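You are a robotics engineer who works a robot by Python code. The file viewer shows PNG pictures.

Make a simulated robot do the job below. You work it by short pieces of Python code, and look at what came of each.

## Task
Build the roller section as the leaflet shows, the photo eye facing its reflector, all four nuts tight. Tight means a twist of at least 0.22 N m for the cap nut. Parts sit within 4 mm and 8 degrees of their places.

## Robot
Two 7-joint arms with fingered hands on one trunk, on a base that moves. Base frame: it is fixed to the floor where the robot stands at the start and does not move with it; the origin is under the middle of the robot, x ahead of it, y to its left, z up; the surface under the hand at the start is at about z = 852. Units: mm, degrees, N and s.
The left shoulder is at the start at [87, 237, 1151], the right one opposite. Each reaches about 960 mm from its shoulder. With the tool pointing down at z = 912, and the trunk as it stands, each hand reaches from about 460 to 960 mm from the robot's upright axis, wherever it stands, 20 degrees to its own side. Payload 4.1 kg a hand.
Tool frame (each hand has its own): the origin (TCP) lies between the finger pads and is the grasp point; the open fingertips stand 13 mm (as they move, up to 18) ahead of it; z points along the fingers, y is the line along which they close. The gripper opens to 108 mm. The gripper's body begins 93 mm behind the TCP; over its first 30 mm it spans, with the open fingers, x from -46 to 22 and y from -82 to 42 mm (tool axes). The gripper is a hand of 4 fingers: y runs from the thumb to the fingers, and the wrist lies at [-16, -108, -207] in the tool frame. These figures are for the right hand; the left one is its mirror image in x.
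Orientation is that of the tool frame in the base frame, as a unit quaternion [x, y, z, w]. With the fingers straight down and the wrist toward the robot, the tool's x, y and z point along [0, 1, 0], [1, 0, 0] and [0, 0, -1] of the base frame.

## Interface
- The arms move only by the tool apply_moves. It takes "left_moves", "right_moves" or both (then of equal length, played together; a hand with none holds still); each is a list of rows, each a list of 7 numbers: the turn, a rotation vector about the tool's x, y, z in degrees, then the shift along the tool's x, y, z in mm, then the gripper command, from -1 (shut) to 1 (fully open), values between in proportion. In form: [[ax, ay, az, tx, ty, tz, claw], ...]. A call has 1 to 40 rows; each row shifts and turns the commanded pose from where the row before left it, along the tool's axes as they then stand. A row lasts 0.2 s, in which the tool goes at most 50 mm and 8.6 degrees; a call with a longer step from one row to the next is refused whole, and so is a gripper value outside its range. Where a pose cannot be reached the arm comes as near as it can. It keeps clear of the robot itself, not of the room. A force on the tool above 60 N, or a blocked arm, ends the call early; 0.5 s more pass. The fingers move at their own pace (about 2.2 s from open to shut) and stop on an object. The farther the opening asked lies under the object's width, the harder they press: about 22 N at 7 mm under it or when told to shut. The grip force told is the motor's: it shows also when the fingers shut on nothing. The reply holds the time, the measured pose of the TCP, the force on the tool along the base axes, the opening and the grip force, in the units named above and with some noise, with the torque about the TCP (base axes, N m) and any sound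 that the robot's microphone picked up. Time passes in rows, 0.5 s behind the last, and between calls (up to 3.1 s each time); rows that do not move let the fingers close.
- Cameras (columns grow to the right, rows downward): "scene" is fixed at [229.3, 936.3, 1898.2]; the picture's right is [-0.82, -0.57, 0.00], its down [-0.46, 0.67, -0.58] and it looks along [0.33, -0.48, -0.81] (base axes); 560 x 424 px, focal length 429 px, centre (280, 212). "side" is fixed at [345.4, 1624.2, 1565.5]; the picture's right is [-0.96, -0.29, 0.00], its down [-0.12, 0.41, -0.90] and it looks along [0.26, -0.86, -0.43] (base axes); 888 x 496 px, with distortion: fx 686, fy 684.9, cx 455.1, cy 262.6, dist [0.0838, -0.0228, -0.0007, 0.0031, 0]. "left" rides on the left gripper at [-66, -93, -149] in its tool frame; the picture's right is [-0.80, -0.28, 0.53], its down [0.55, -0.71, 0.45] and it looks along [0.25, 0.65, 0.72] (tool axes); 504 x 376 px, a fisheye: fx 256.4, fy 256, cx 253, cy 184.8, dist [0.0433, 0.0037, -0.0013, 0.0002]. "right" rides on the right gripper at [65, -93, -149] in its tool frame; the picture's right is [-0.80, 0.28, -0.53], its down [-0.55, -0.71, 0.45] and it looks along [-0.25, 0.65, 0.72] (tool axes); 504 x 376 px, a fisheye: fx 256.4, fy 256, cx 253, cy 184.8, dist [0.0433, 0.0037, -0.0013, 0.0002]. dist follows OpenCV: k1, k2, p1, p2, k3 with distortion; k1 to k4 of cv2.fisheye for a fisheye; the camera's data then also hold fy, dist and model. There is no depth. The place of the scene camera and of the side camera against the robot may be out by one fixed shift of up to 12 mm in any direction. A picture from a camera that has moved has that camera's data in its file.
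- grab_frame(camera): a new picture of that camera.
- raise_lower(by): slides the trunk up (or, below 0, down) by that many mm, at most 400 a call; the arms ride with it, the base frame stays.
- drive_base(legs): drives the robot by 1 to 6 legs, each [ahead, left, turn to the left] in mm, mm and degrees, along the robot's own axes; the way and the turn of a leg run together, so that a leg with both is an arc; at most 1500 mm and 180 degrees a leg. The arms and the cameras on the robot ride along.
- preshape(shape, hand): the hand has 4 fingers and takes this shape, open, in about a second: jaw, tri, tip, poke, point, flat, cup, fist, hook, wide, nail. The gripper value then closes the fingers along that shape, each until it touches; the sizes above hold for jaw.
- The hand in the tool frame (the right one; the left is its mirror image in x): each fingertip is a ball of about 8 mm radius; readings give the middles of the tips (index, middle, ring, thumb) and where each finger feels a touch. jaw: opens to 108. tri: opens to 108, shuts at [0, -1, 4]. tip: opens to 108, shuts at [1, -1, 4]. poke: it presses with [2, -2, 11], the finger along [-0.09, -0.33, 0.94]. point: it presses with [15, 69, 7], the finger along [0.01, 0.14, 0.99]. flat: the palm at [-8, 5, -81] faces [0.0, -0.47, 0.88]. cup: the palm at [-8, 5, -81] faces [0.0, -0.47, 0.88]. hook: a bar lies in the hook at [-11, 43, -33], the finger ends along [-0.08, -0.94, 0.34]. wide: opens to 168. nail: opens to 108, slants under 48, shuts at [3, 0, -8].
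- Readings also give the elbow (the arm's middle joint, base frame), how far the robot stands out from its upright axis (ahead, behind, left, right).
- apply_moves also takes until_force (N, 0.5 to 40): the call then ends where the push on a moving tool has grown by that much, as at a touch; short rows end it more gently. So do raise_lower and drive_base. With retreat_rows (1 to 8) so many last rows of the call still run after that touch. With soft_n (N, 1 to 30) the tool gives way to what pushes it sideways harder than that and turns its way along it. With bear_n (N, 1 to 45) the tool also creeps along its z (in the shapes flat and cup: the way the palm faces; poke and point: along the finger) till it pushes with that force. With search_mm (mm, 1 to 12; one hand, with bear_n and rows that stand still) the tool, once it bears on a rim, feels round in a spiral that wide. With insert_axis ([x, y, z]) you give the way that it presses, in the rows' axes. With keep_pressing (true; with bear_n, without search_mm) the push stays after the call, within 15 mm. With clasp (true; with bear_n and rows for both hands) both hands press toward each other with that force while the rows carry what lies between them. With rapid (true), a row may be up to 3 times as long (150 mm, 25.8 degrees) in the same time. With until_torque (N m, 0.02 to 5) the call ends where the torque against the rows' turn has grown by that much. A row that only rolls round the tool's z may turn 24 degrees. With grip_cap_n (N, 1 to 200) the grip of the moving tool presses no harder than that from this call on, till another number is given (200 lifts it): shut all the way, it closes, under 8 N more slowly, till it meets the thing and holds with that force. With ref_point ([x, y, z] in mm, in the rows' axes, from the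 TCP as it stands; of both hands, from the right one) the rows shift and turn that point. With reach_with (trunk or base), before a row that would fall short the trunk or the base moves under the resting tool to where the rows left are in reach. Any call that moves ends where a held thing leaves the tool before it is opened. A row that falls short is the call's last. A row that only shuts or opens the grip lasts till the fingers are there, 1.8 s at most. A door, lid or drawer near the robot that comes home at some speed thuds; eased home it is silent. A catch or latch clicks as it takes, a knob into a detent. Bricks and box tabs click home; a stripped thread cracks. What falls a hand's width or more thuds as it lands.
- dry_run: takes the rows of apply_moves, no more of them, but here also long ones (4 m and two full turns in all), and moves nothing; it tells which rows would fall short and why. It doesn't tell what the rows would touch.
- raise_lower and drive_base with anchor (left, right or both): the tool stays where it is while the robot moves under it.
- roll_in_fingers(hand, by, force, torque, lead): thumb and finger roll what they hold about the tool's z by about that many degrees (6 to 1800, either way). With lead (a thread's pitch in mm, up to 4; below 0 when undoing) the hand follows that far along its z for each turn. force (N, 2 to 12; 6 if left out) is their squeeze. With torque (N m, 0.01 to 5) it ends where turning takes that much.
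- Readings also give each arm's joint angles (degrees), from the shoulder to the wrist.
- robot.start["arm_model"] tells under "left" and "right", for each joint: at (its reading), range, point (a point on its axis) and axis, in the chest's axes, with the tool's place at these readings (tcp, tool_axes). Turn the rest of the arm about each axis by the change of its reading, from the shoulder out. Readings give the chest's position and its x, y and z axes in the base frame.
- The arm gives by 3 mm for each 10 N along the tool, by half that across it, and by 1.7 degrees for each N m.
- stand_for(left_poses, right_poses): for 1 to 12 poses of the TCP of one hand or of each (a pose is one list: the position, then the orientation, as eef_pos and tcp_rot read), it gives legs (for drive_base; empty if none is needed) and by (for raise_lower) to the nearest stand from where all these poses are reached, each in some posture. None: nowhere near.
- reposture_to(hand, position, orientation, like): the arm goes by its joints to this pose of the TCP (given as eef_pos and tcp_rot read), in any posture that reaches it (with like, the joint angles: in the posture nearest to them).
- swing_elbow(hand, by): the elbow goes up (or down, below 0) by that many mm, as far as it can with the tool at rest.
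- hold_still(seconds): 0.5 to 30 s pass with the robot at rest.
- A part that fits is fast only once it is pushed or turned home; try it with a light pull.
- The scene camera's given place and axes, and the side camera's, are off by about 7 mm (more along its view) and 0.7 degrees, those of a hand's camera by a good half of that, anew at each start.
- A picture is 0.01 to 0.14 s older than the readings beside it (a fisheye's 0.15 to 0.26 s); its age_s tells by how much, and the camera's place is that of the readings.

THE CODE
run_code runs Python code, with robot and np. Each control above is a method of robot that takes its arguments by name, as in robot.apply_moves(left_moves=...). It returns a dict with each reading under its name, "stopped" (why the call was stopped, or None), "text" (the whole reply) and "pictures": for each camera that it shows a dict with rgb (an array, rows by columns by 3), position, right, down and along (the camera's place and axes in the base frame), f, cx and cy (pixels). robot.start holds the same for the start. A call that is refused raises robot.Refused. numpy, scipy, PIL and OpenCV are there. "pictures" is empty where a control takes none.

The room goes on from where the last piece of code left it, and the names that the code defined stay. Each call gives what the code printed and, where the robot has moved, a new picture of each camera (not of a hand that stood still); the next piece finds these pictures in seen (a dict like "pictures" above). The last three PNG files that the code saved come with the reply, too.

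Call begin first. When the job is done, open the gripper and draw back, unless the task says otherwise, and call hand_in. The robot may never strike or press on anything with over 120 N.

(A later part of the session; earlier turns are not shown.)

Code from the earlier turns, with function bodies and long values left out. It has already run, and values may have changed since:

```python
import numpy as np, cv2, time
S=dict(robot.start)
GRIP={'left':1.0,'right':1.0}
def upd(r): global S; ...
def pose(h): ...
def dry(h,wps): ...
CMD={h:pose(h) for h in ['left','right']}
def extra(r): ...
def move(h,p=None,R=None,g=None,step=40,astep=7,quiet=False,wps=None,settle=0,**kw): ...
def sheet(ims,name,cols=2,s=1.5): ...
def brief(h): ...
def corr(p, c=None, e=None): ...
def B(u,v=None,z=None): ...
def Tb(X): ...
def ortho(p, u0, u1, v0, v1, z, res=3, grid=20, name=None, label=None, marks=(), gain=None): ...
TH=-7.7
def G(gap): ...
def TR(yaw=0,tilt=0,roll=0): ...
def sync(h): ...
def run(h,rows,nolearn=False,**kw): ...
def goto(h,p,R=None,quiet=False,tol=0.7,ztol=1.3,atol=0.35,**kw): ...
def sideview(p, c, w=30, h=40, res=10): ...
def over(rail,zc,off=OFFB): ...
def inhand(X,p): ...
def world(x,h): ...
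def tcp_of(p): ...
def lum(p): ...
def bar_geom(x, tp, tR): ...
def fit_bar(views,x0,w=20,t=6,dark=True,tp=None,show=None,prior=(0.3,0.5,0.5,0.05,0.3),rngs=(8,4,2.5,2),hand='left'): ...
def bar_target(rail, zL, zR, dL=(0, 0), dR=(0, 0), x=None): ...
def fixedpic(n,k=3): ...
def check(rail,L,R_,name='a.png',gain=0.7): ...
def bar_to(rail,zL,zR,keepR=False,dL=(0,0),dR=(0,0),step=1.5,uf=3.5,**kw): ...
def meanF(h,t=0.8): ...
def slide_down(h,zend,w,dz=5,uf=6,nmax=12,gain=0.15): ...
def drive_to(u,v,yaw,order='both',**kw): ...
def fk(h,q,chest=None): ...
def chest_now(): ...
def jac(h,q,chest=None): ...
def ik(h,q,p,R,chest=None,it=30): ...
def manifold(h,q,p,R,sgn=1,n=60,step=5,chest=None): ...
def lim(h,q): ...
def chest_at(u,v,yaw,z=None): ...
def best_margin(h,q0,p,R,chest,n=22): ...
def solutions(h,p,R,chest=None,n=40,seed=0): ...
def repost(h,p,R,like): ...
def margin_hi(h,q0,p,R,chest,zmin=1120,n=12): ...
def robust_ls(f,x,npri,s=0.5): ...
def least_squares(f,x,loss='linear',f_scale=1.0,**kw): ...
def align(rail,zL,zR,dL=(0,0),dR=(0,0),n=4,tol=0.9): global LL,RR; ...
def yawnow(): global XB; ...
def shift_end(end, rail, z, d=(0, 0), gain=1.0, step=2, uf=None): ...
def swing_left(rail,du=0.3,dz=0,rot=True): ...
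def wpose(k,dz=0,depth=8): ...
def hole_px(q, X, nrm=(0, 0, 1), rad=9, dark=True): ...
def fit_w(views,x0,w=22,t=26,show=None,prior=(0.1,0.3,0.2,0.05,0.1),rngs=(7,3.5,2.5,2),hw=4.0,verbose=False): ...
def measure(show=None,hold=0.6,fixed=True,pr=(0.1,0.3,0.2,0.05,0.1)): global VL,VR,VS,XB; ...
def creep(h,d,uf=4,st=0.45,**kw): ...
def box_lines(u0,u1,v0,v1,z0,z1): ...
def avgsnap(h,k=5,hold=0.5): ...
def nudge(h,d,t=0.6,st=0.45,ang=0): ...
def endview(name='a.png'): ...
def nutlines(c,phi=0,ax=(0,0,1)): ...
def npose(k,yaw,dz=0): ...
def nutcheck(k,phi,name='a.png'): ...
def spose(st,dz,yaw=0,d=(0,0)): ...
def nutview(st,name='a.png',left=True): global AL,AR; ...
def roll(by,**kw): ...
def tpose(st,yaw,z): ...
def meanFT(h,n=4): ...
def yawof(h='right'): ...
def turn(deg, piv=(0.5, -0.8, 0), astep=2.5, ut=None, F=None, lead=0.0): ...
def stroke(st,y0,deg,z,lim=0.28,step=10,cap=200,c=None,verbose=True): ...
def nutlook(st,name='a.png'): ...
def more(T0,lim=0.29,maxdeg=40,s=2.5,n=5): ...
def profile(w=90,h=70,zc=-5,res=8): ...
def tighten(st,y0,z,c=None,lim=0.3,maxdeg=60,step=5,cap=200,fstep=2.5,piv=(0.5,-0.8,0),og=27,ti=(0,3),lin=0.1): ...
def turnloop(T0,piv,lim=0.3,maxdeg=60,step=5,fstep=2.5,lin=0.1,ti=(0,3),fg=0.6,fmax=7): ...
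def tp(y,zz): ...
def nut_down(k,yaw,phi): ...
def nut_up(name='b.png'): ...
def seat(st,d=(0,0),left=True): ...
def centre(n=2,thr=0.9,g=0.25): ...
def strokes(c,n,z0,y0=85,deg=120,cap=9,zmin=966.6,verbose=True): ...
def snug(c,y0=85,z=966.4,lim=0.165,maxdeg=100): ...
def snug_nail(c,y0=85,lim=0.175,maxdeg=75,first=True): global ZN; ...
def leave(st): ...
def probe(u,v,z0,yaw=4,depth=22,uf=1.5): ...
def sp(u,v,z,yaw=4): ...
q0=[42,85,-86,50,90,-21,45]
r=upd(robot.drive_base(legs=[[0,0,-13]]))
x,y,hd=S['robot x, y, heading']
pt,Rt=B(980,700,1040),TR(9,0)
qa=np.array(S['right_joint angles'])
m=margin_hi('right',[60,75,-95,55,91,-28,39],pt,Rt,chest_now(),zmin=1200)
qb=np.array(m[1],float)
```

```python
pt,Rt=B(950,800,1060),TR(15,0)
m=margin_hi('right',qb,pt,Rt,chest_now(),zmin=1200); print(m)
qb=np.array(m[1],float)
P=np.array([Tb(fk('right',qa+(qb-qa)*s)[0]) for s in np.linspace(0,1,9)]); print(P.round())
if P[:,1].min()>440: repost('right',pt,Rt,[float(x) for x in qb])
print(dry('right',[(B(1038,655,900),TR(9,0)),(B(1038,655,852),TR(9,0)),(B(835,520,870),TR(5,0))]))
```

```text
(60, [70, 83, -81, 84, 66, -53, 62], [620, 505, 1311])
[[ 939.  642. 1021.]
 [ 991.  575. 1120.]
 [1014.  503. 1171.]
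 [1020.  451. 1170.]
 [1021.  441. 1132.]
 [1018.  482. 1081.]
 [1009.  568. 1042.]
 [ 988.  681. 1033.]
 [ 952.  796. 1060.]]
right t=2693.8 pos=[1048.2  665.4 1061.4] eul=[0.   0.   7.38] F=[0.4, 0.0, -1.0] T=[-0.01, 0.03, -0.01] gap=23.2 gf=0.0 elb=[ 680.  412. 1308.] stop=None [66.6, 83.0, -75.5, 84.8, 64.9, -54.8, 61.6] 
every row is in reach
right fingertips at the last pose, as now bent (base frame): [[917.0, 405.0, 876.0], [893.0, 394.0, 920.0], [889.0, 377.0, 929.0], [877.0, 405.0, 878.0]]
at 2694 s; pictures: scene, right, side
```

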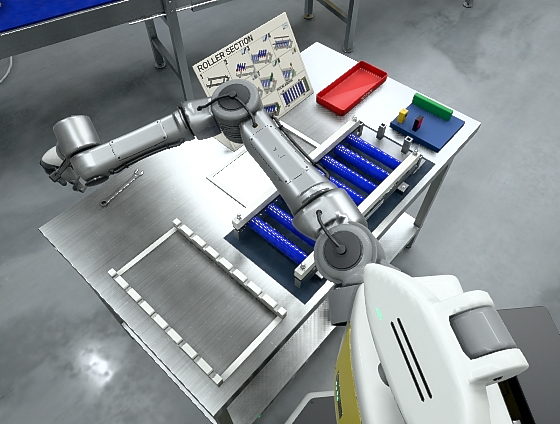

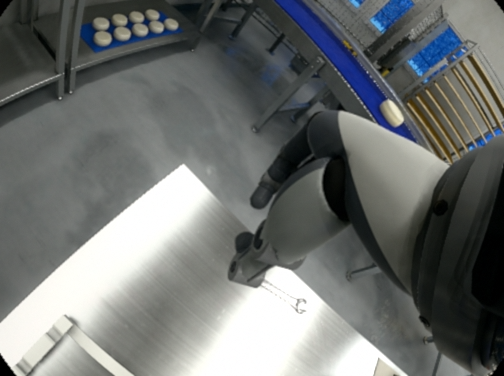

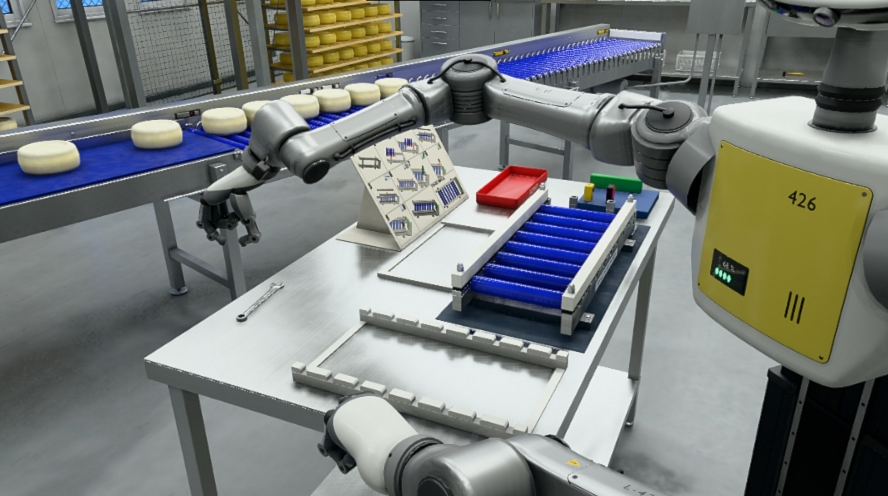

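```python
move('right',*sp(1039,654,900,9),step=25)
goto('right',*sp(1039,654,870,9),step=10)
A5=avgsnap('right',4); print(S['right_joint angles'])
F0s,T0s=meanFT('right',6); print(F0s,T0s)
ortho(corr(A5),1005,1075,560,750,857,7,10,name='a.png');
```

```text
right t=2696.4 pos=[1119.   507.3  898.3] eul=[-0.16  0.16  1.62] F=[0.6, -0.8, 0.1] T=[-0.03, 0.03, -0.04] gap=23.2 gf=0.0 elb=[ 685.  430. 1219.] stop=None 
goto right True T [1039.55  651.76  870.3 ] err [ 0.2  0.5 -0.3] [-0.08 -0.08  0.  ] elb [ 684.  446. 1195.] gap 23.2 tries 1
[50.2, 69.8, -77.9, 47.4, 78.9, -30.2, 41.3]
[-0.01 -0.08 -0.05] [ 0.01  0.   -0.  ]
at 2702 s; pictures: scene, right, side, a.png
```

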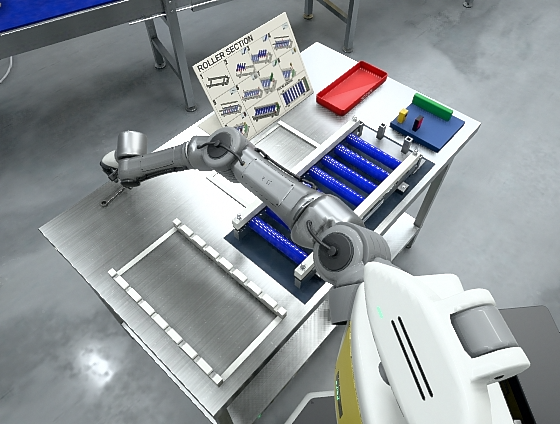

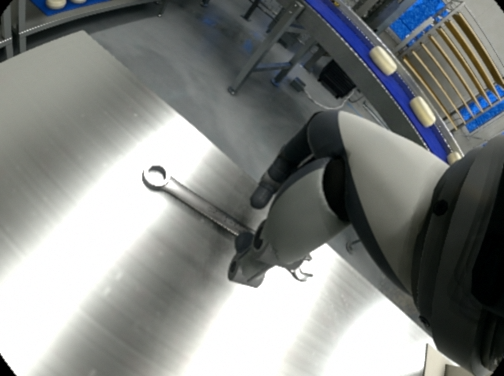

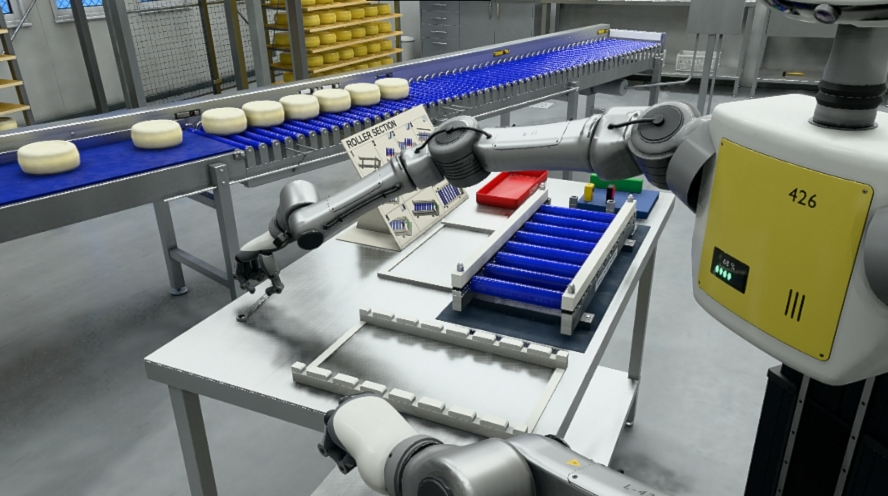

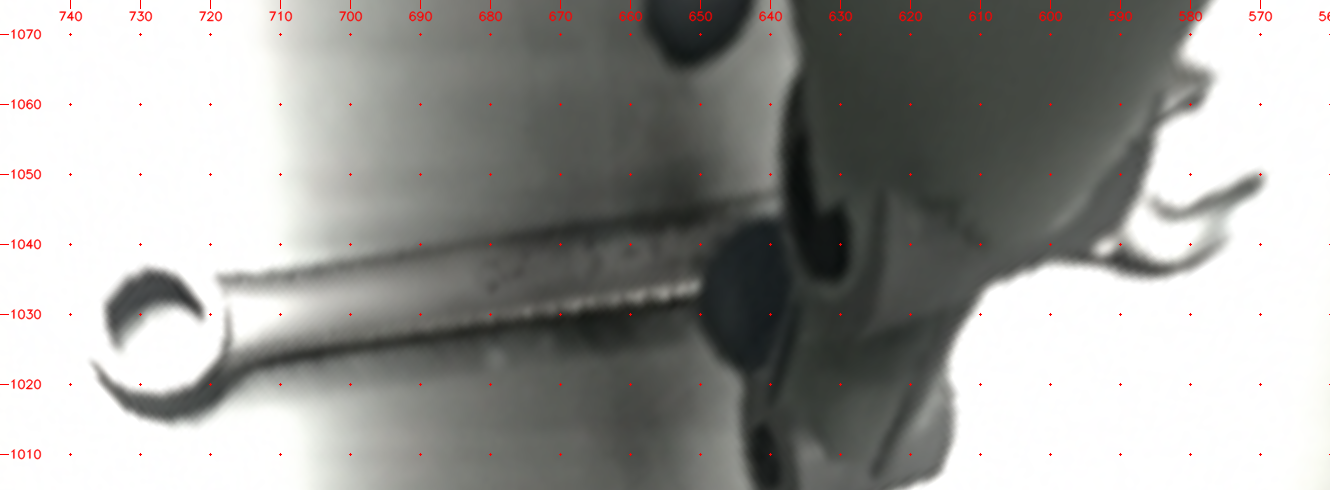

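```python
goto('right',*sp(1039.5,654,858,8.5),step=6)
r=creep('right',[0,0,-9],uf=2,st=0.6); print(S['right_touch'])
r=run('right',[[0,0,0,0,0,0,-1.]]*3,grip_cap_n=5,bear_n=3); print(brief('right'),extra(r),S['right_touch'],S['right_fingertips'])
sync('right')
p,R=CMD['right']; r=move('right',p+[0,0,12],R,step=3)
for i in range(2):
    F,T=meanFT('right',4); print(F-F0s,T-T0s,S['right_touch'],S['right_fingertips'][::3],S['right_finger_gap'],S['right_grip_force'])
A7=avgsnap('right',3)
q=fixedpic('side')
sheet([ortho(corr(A7),1005,1075,560,750,867,7,10),sideview(q,B(1040,655,860),190,35,7)],'a.png',1,1)
```

```text
goto right True T [1040.66  652.52  858.8 ] err [-0.52 -0.17 -0.8 ] [-0.08 -0.24 -0.09] elb [ 686.  455. 1190.] gap 23.2 tries 0
 creep [1039.97  653.84  850.5 ] stopped in row 15 (right hand): the force on the tool changed by as much as was asked; the commanded pose now lies on the row's line, as far along as the tool got [0.2, -0.4, 1.3]
[[5.3, 16.8, 0.3], None, None, None]
right t=2709.0 pos=[1118.2  508.2  850.8] eul=[0.16 0.16 0.89] F=[1.0, -0.2, 2.7] T=[0.02, -0.01, -0.01] gap=7.5 gf=5.2 elb=[ 685.  458. 1180.] stop=None  [[2.1, 8.7, -3.0], None, None, [0.3, -5.6, -2.2]] [[2.3, 12.5, -7.8], [-9.0, -3.2, -60.5], [-27.9, -5.7, -68.7], [2.8, -10.1, -9.5]]
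right t=2710.9 pos=[1117.7  507.8  861.8] eul=[0.08 0.24 0.89] F=[-0.2, -0.1, -0.3] T=[0.0, -0.01, 0.01] gap=7.6 gf=5.0 elb=[ 683.  452. 1188.] stop=None 
[-0.11 -0.07 -0.89] [-0.01 -0.   -0.  ] [[-2.3, 8.1, -0.9], None, None, [-1.6, -5.1, -3.1]] [[2.7, 11.4, -7.3], [2.8, -10.1, -9.5]] 7.0 4.5
[ 0.06 -0.24 -0.64] [-0.01 -0.01  0.01] [[-2.6, 8.1, -0.9], None, None, [0.4, -5.6, -3.5]] [[2.7, 11.4, -7.3], [2.8, -10.1, -9.5]] 6.6 5.2
at 2715 s; pictures: scene, right, side, a.png
```

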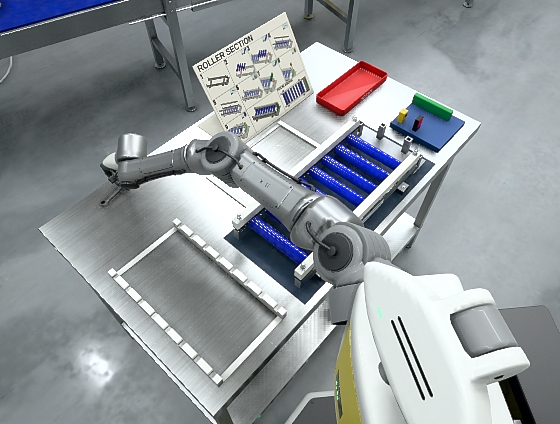

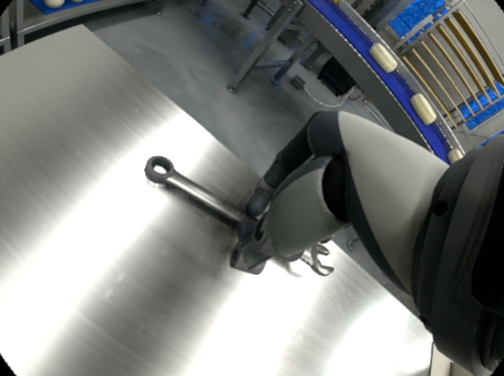

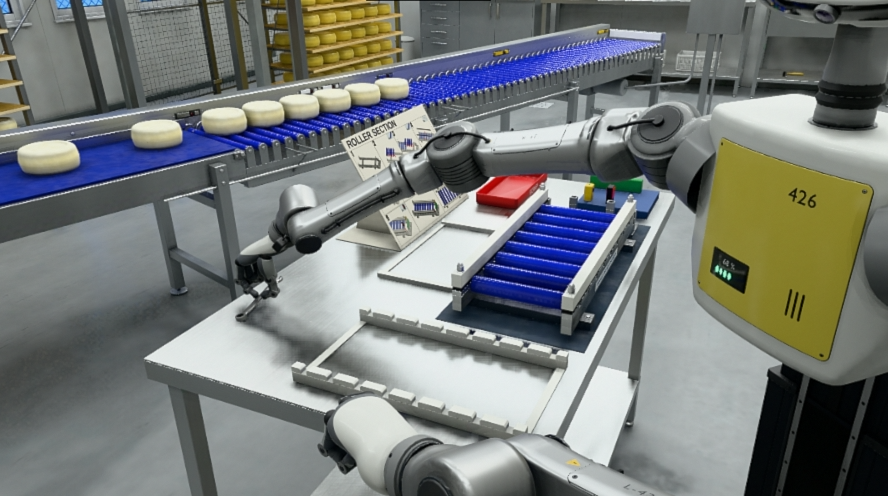

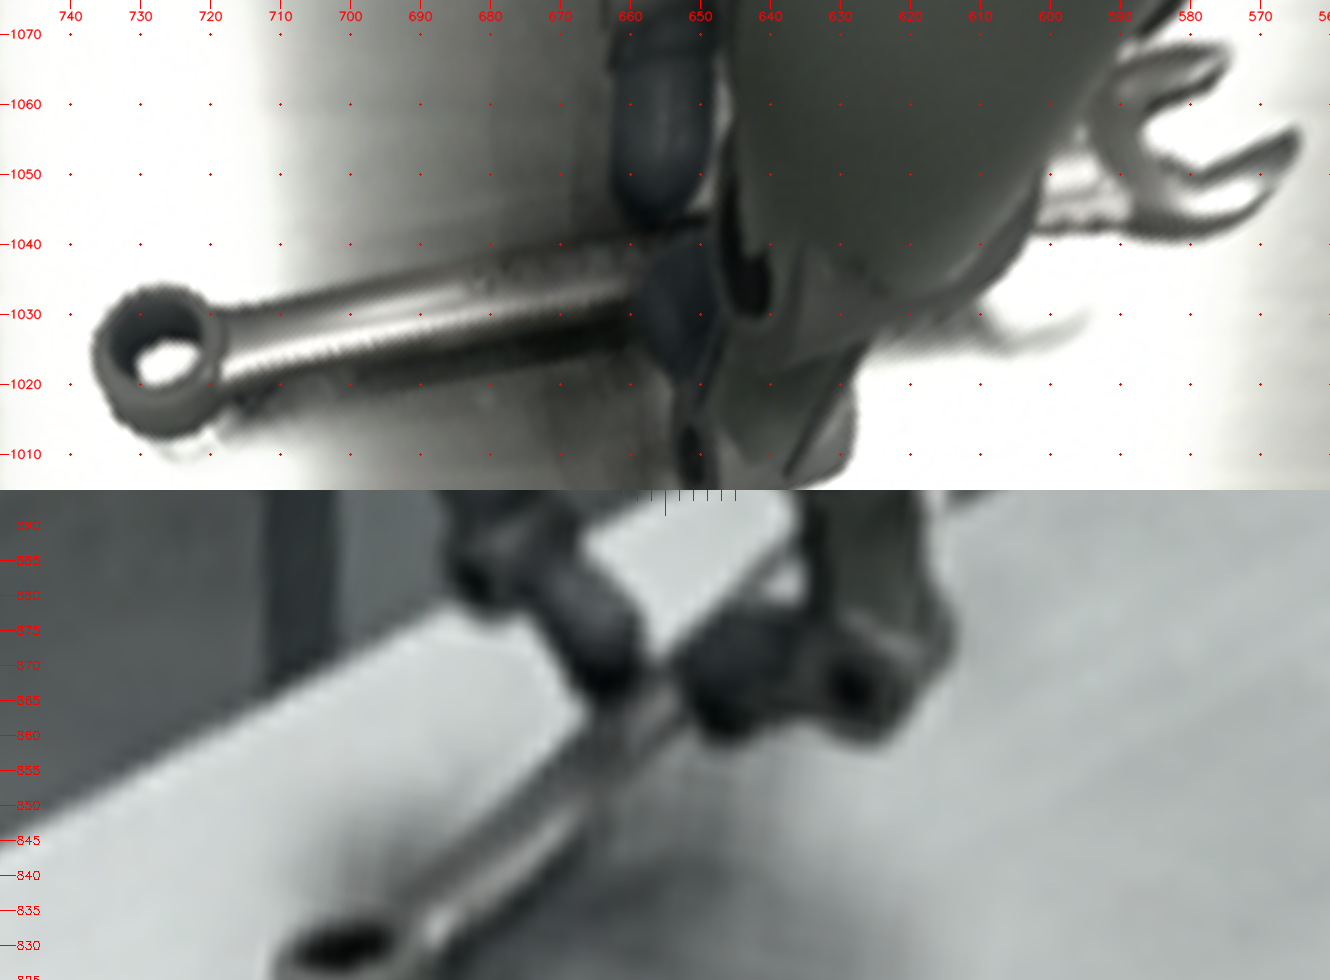

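```python
r=move('right',wps=[sp(960,580,865,5),sp(870,555,866,2),sp(840,545,868,0)],step=12,astep=1.5)
print(S['right_touch'],S['right_finger_gap'],Tb(S['right_elbow']))
A7=avgsnap('right',2)
q=fixedpic('side')
sheet([ortho(corr(A7),800,880,420,640,867,6,10),sideview(q,B(840,540,860),220,35,6)],'a.png',1,1)
```

```text
right t=2720.9 pos=[905.1 424.9 866.2] eul=[-0.06 -0.25 -7.87] F=[-1.3, -0.9, -0.7] T=[-0.01, 0.0, 0.0] gap=5.9 gf=5.3 elb=[ 586.  282. 1308.] stop=None 
[[-1.5, 7.3, -0.9], None, None, [-1.1, -5.3, -2.9]] 5.9 [ 543.33  358.03 1308.2 ]
at 2721 s; pictures: scene, right, side, a.png
```

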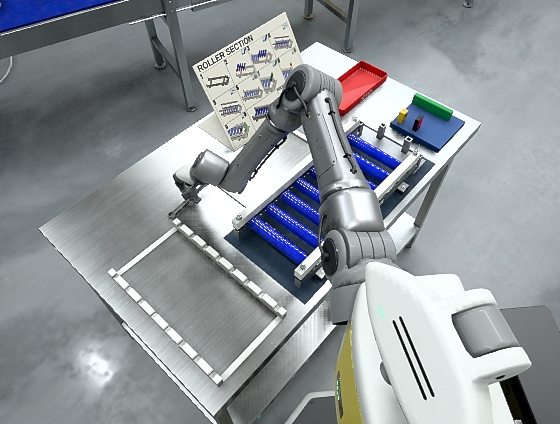

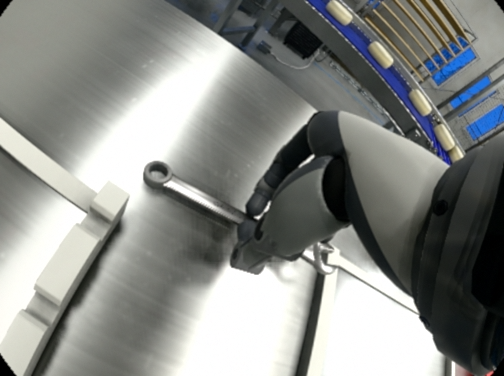

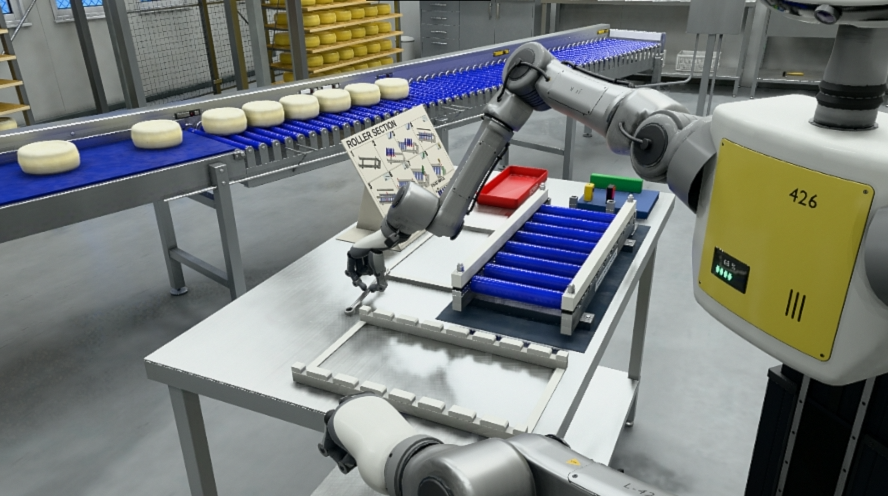

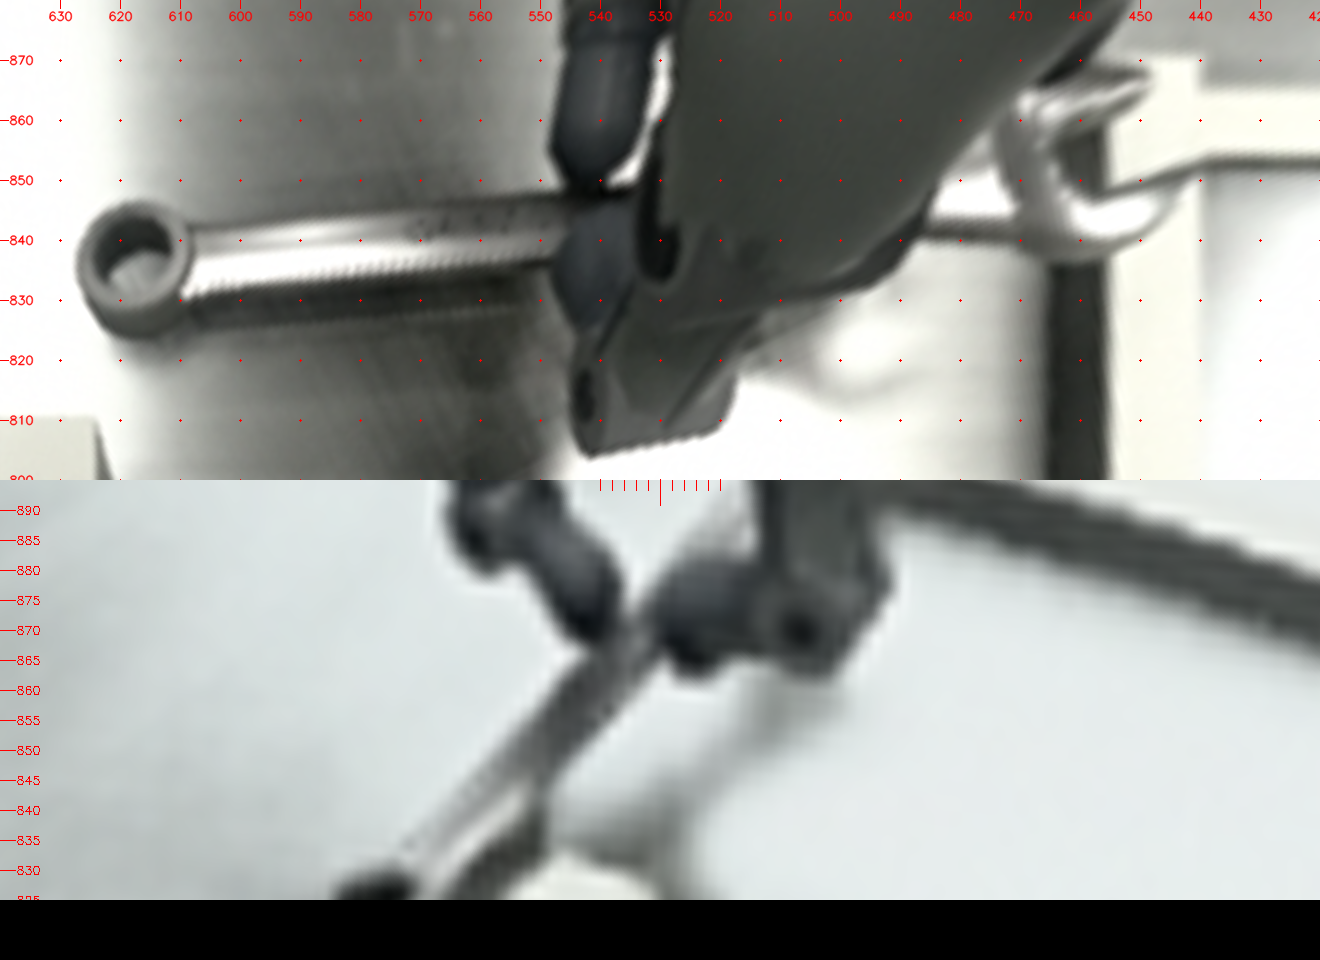

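```python
r=move('right',*sp(836,510,867,0),step=8)
print(Tb(pose('right')[0]))
r=creep('right',[0,0,-12],uf=1.2,st=0.7); print(meanF('right',0.5),S['right_touch'],S['right_finger_gap'])
run('right',[[0,0,0,0,0,0,float(G(24))]]*3,grip_cap_n=5)
p,R=CMD['right']; move('right',p+[0,0,30],R,step=8)
A7=avgsnap('right',3)
q=fixedpic('side')
sheet([ortho(corr(A7),800,880,410,630,862,6,10),sideview(q,B(840,510,860),220,35,6)],'a.png',1,1); print(Tb(corr(A7)['position']))
```

```text
right t=2722.9 pos=[897.4 392.5 865.8] eul=[-0.06 -0.25 -7.87] F=[0.5, -0.3, -0.8] T=[0.01, 0.02, -0.02] gap=5.9 gf=5.6 elb=[ 573.  272. 1320.] stop=None 
[836.72 509.2  865.8 ]
 creep [835.97 507.99 860.6 ] stopped in row 11 (right hand): the force on the tool changed by as much as was asked; the commanded pose now lies on the row's line, as far along as the tool got [0.5, -0.1, -0.8]
[ 0.09 -0.42 -0.42] [[-0.8, 8.4, -1.1], None, None, [-1.0, -4.7, -2.1]] 6.5
right t=2729.0 pos=[896.6 392.9 889.7] eul=[-0.15 -0.17 -7.87] F=[-0.3, 0.2, 0.1] T=[0.0, -0.02, -0.01] gap=23.2 gf=0.1 elb=[ 570.  278. 1338.] stop=None 
[ 731.64  570.61 1044.15]
at 2730 s; pictures: scene, right, side, a.png
```

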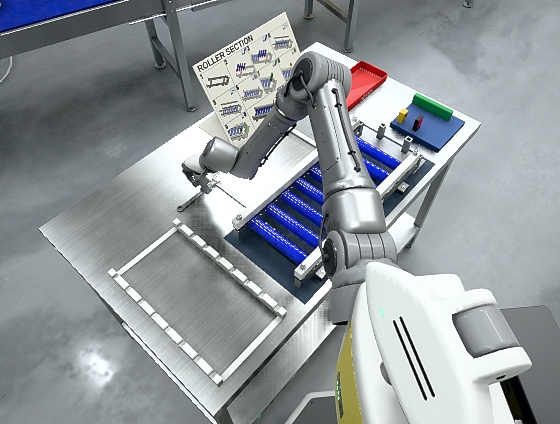

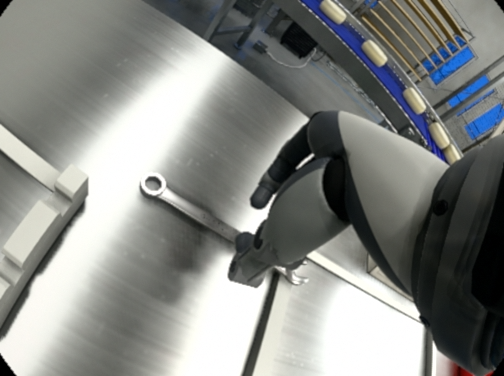

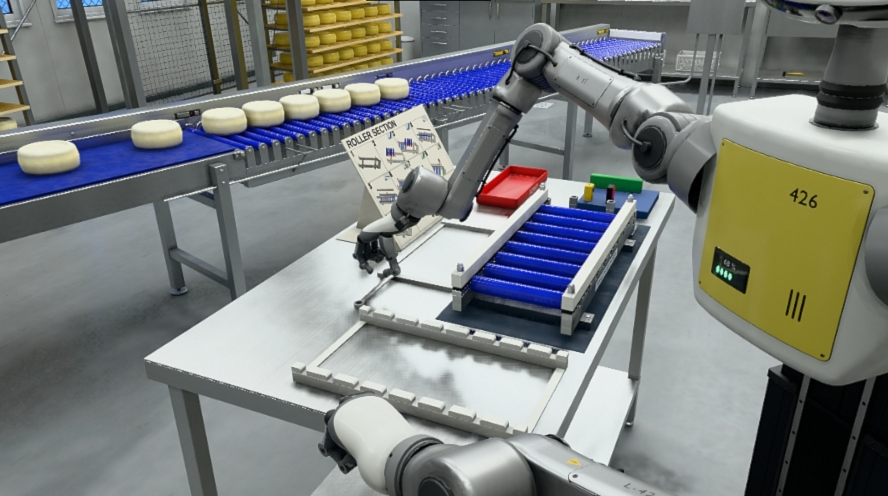

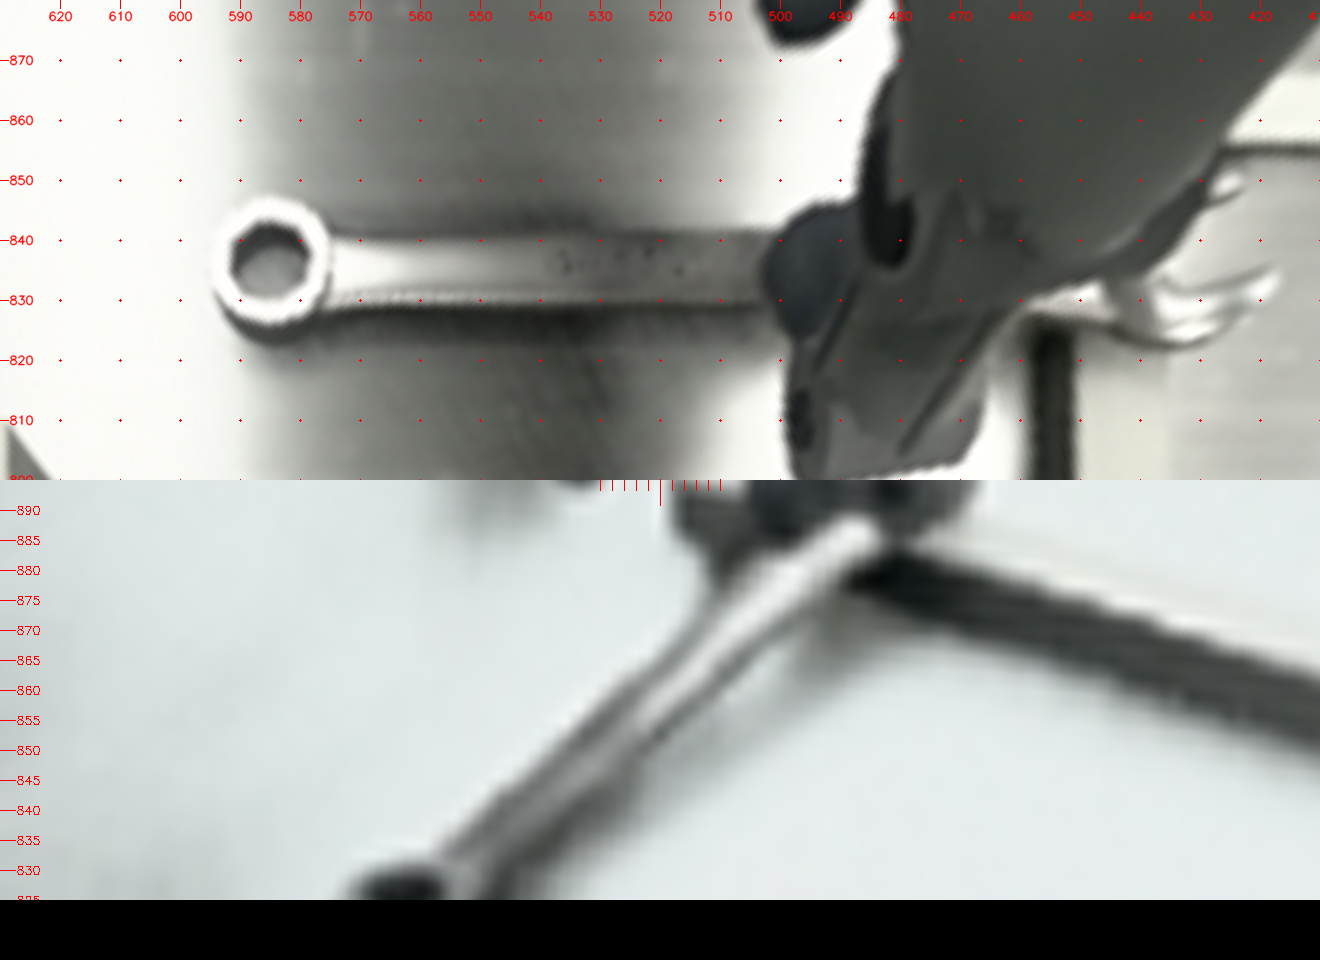

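```python
p,R=CMD['right']; move('right',B(835.5,518,915),TR(0,0),step=10)
upd(robot.preshape(shape='jaw',hand='right')); GRIP['right']=1
run('right',[[0,0,0,0,0,0,float(G(24))]]*4)
goto('right',B(835.7,518,878),TR(-0.3,0),step=8)
print(S['right_fingertips'],S['right_finger_gap'])
r=creep('right',[0,0,-18],uf=1.8,st=0.7); print(S['right_touch'],meanF('right',0.5))
A7=avgsnap('right',3)
q=fixedpic('side')
sheet([ortho(corr(A7),800,880,410,630,862,6,10),sideview(q,B(840,510,860),220,35,6)],'a.png',1,1)
```

```text
right t=2730.5 pos=[897.7 401.  915.5] eul=[ 0.09 -0.08 -7.54] F=[-0.2, -0.3, -0.7] T=[-0.03, 0.01, -0.01] gap=23.2 gf=0.0 elb=[ 569.  276. 1358.] stop=None 
goto right True T [836.08 517.69 878.1 ] err [-0.33  0.36 -0.1 ] [-0.09 -0.08  0.03] elb [ 574.  277. 1328.] gap 24.6 tries 2
[[8.8, 20.0, 3.8], [-9.5, 19.7, 4.4], [-27.3, 19.7, -0.1], [-1.3, -20.9, 2.6]] 24.6
 creep [836.31 518.23 862.9 ] stopped in row 26 (right hand): the force on the tool changed by as much as was asked; the commanded pose now lies on the row's line, as far along as the tool got [-1.0, 0.0, 1.7]
[None, None, None, [3.4, -23.6, 13.0]] [-0.22 -0.28  1.09]
at 2743 s; pictures: scene, right, side, a.png
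```

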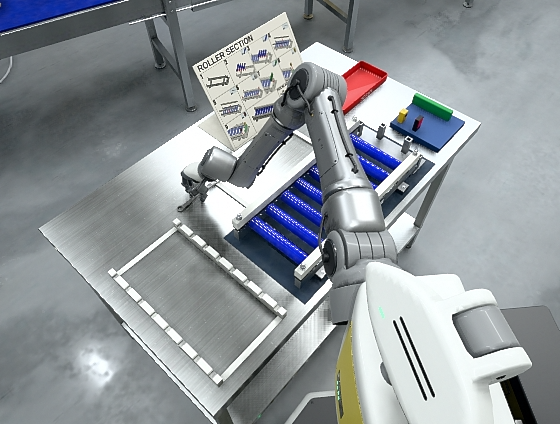

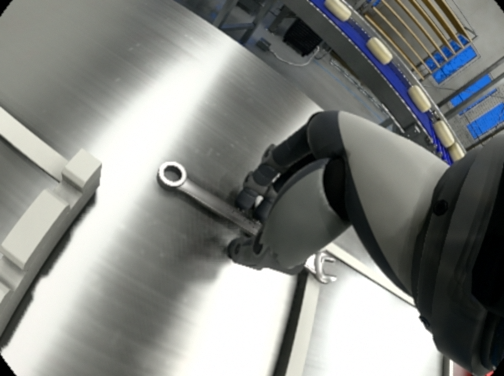

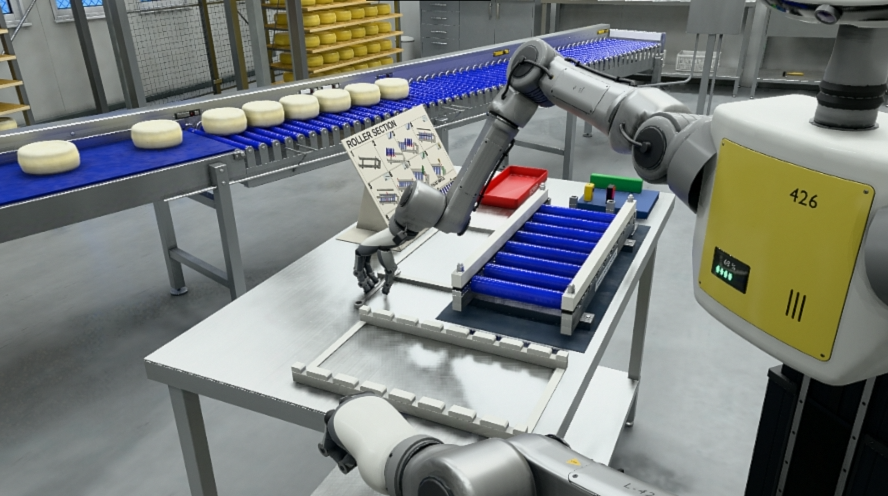

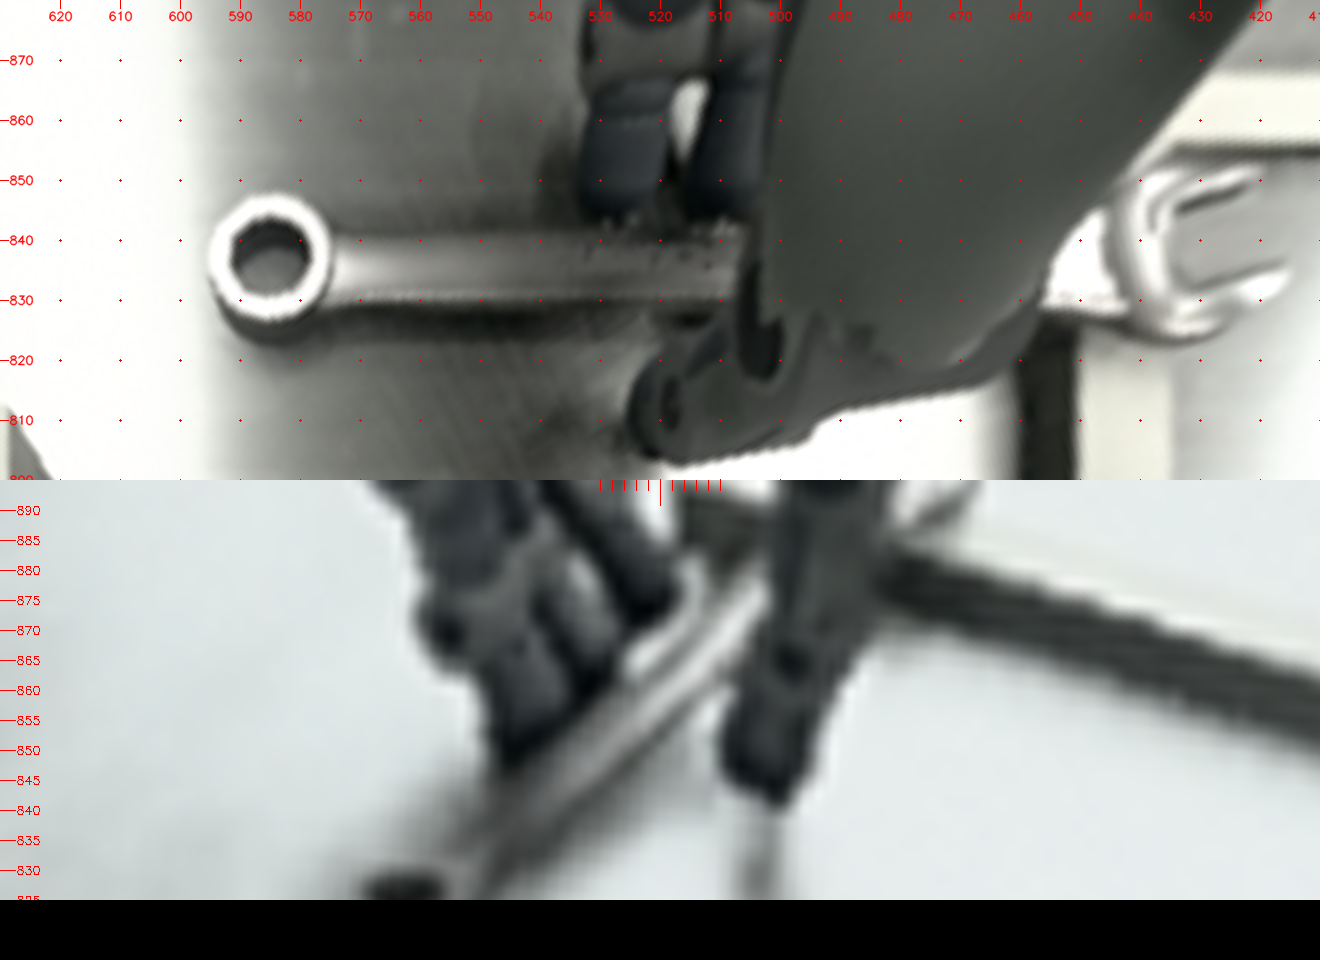

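```python
nudge('right',(0,0,0.9))
r=run('right',[[0,0,0,0,0,0,-1.]]*4,grip_cap_n=10); print(brief('right'),extra(r),S['right_touch'],S['right_fingertips'])
print(meanF('right',1.0),S['right_finger_gap'],S['right_grip_force'])
p,R=CMD['right']; r=move('right',p+[0,0,10],R,step=2.5)
for i in range(3):
    F,T=meanFT('right',3); print(F,T,S['right_touch'],S['right_fingertips'],S['right_finger_gap'],S['right_grip_force'])
A7=avgsnap('right',3)
q=fixedpic('side')
sheet([ortho(corr(A7),800,880,410,630,870,6,10),sideview(q,B(840,510,868),220,35,6)],'a.png',1,1)
```

```text
nudge (0, 0, 0.9) [835.64 518.64 863.5 ] F [-0.1  -0.33  0.04] [-0.01, 0.04, -0.02]
right t=2746.1 pos=[897.6 402.  863.5] eul=[ 0.08  0.09 -8.03] F=[0.2, 0.1, -0.1] T=[-0.02, -0.01, 0.04] gap=9.3 gf=9.5 elb=[ 581.  277. 1312.] stop=None  [[9.3, 6.3, 4.1], [-9.0, 4.9, 3.9], [-26.8, 4.1, 0.5], [-0.6, -8.3, 2.8]] [[7.4, 10.6, 4.2], [-8.5, 10.7, 3.5], [-26.3, 9.4, 1.8], [-0.2, -14.1, 3.1]]
[-0.18  0.1   0.1 ] 9.9 10.3
right t=2748.4 pos=[897.7 400.6 873. ] eul=[ 0.08  0.09 -8.03] F=[-0.4, -0.2, -0.9] T=[0.0, 0.02, 0.04] gap=8.7 gf=10.0 elb=[ 577.  274. 1321.] stop=None 
[-0.01 -0.   -0.87] [ 0.02 -0.01 -0.01] [[9.1, 6.5, 4.4], [-10.3, 4.3, 4.2], [-27.6, 3.6, 0.0], [-0.2, -7.5, 2.6]] [[8.7, 11.4, 3.5], [-10.5, 10.0, 3.9], [-27.6, 9.6, -0.7], [-0.2, -14.1, 3.1]] 8.1 10.5
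[-0.2   0.17 -0.64] [ 0.01 -0.    0.02] [[9.1, 5.0, 4.3], [-9.6, 5.5, 4.1], [-28.7, 3.9, 0.8], [0.3, -7.6, 3.4]] [[8.7, 11.4, 3.5], [-11.1, 10.1, 3.7], [-27.7, 9.3, -0.1], [-0.2, -14.1, 3.1]] 9.3 9.8
[ 0.02 -0.1  -0.83] [ 0.02 -0.01  0.  ] [[8.3, 6.3, 3.4], [-9.9, 4.0, 3.9], [-28.0, 4.2, 2.5], [0.2, -7.9, 3.4]] [[8.3, 11.4, 3.3], [-10.4, 9.9, 3.7], [-27.7, 9.3, -0.1], [-0.2, -14.1, 3.1]] 8.9 10.0
at 2754 s; pictures: scene, right, side, a.png
```

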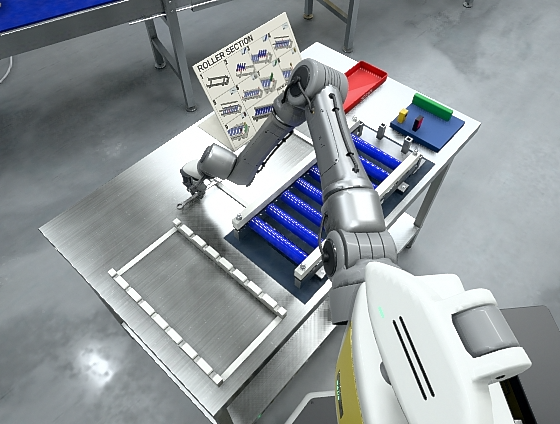

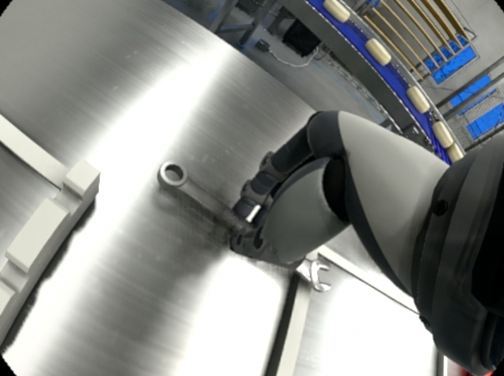

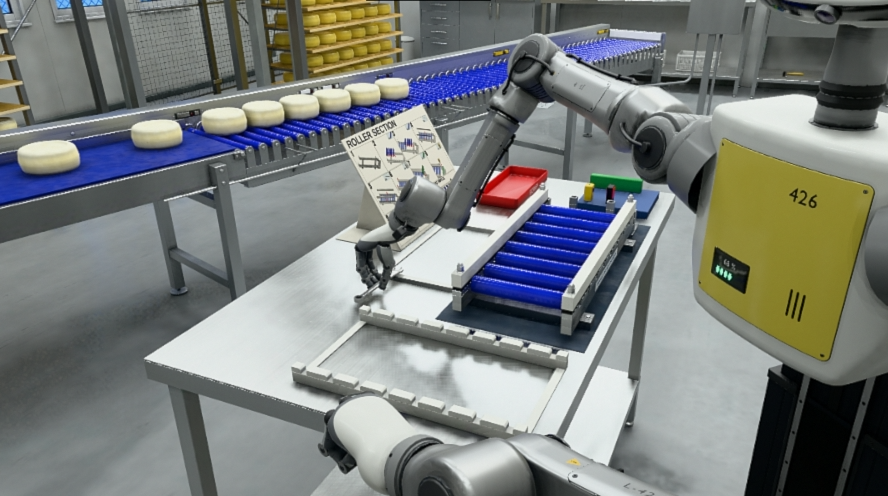

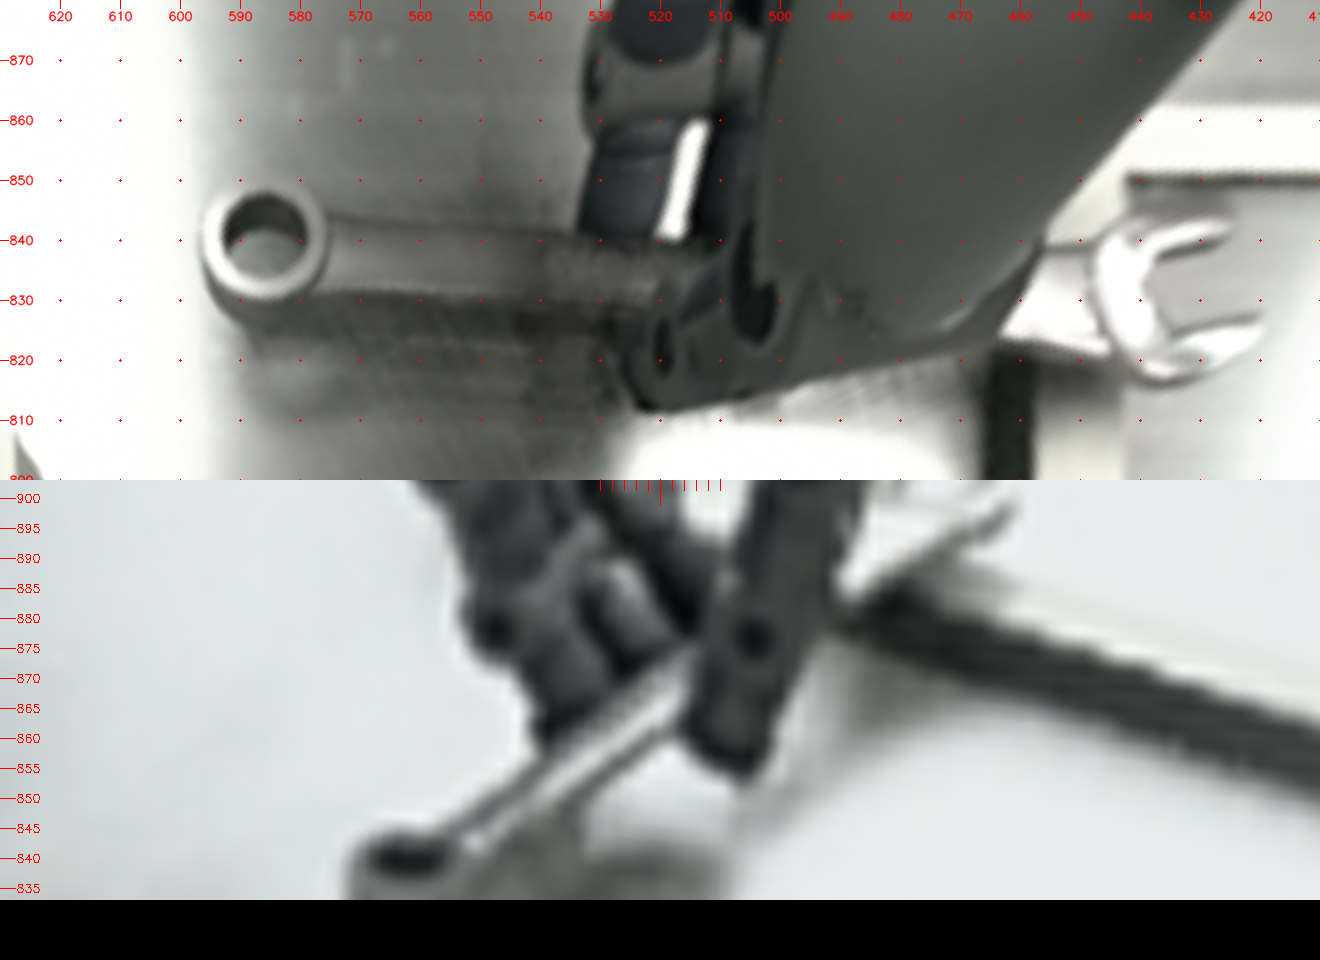

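```python
p,R=CMD['right']; move('right',p+[0,0,150],R,step=15)
print(Tb(pose('left')[0]))
wps=[(B(720,700,1040),TR(20,0)),(B(610,880,1040),TR(40,0))]
print(dry('right',wps))
move('right',wps=wps,step=20,astep=3); print(S['right_joint angles'],S['right_touch'])
upd(robot.raise_lower(by=float(1305-S['chest position'][2]))); sync('left'); sync('right')
drive_to(-28,715,0)
print(Tb(pose('right')[0]),yawof(),Tb(pose('left')[0]),S['right_touch'],S['right_finger_gap'])
```

```text
right t=2756.2 pos=[ 898.   401.1 1023.3] eul=[ 0.08  0.09 -8.03] F=[0.5, 0.3, -0.7] T=[0.02, -0.03, -0.02] gap=8.8 gf=9.9 elb=[ 530.  290. 1437.] stop=None 
[ 477.92 1162.01 1034.3 ]
every row is in reach
right fingertips at the last pose, as now bent (base frame): [[728.0, 804.0, 1035.0], [737.0, 788.0, 1035.0], [746.0, 773.0, 1039.0], [711.0, 783.0, 1036.0]]
right t=2761.8 pos=[ 722.1  790.7 1039. ] eul=[-0.06  0.1  32.26] F=[-0.2, 0.2, 0.1] T=[0.02, 0.0, 0.02] gap=10.2 gf=10.0 elb=[ 660.  376. 1228.] stop=None 
[39.9, 79.8, -47.4, 141.0, 43.4, -79.6, 80.3] [[8.1, 6.0, 4.3], [-10.3, 4.4, 4.5], [-26.9, 4.7, 4.2], [-0.4, -8.1, 2.5]]
base [-29.92 713.12] -0.2 None 
[ 506.3   401.26 1084.8 ] -7.253656234758481 [ 623.44  690.26 1080.9 ] [[8.8, 6.1, 4.4], [-9.6, 4.4, 3.7], None, [0.1, -8.5, 3.4]] 9.2
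at 2767 s; pictures: scene, right, left, side
```

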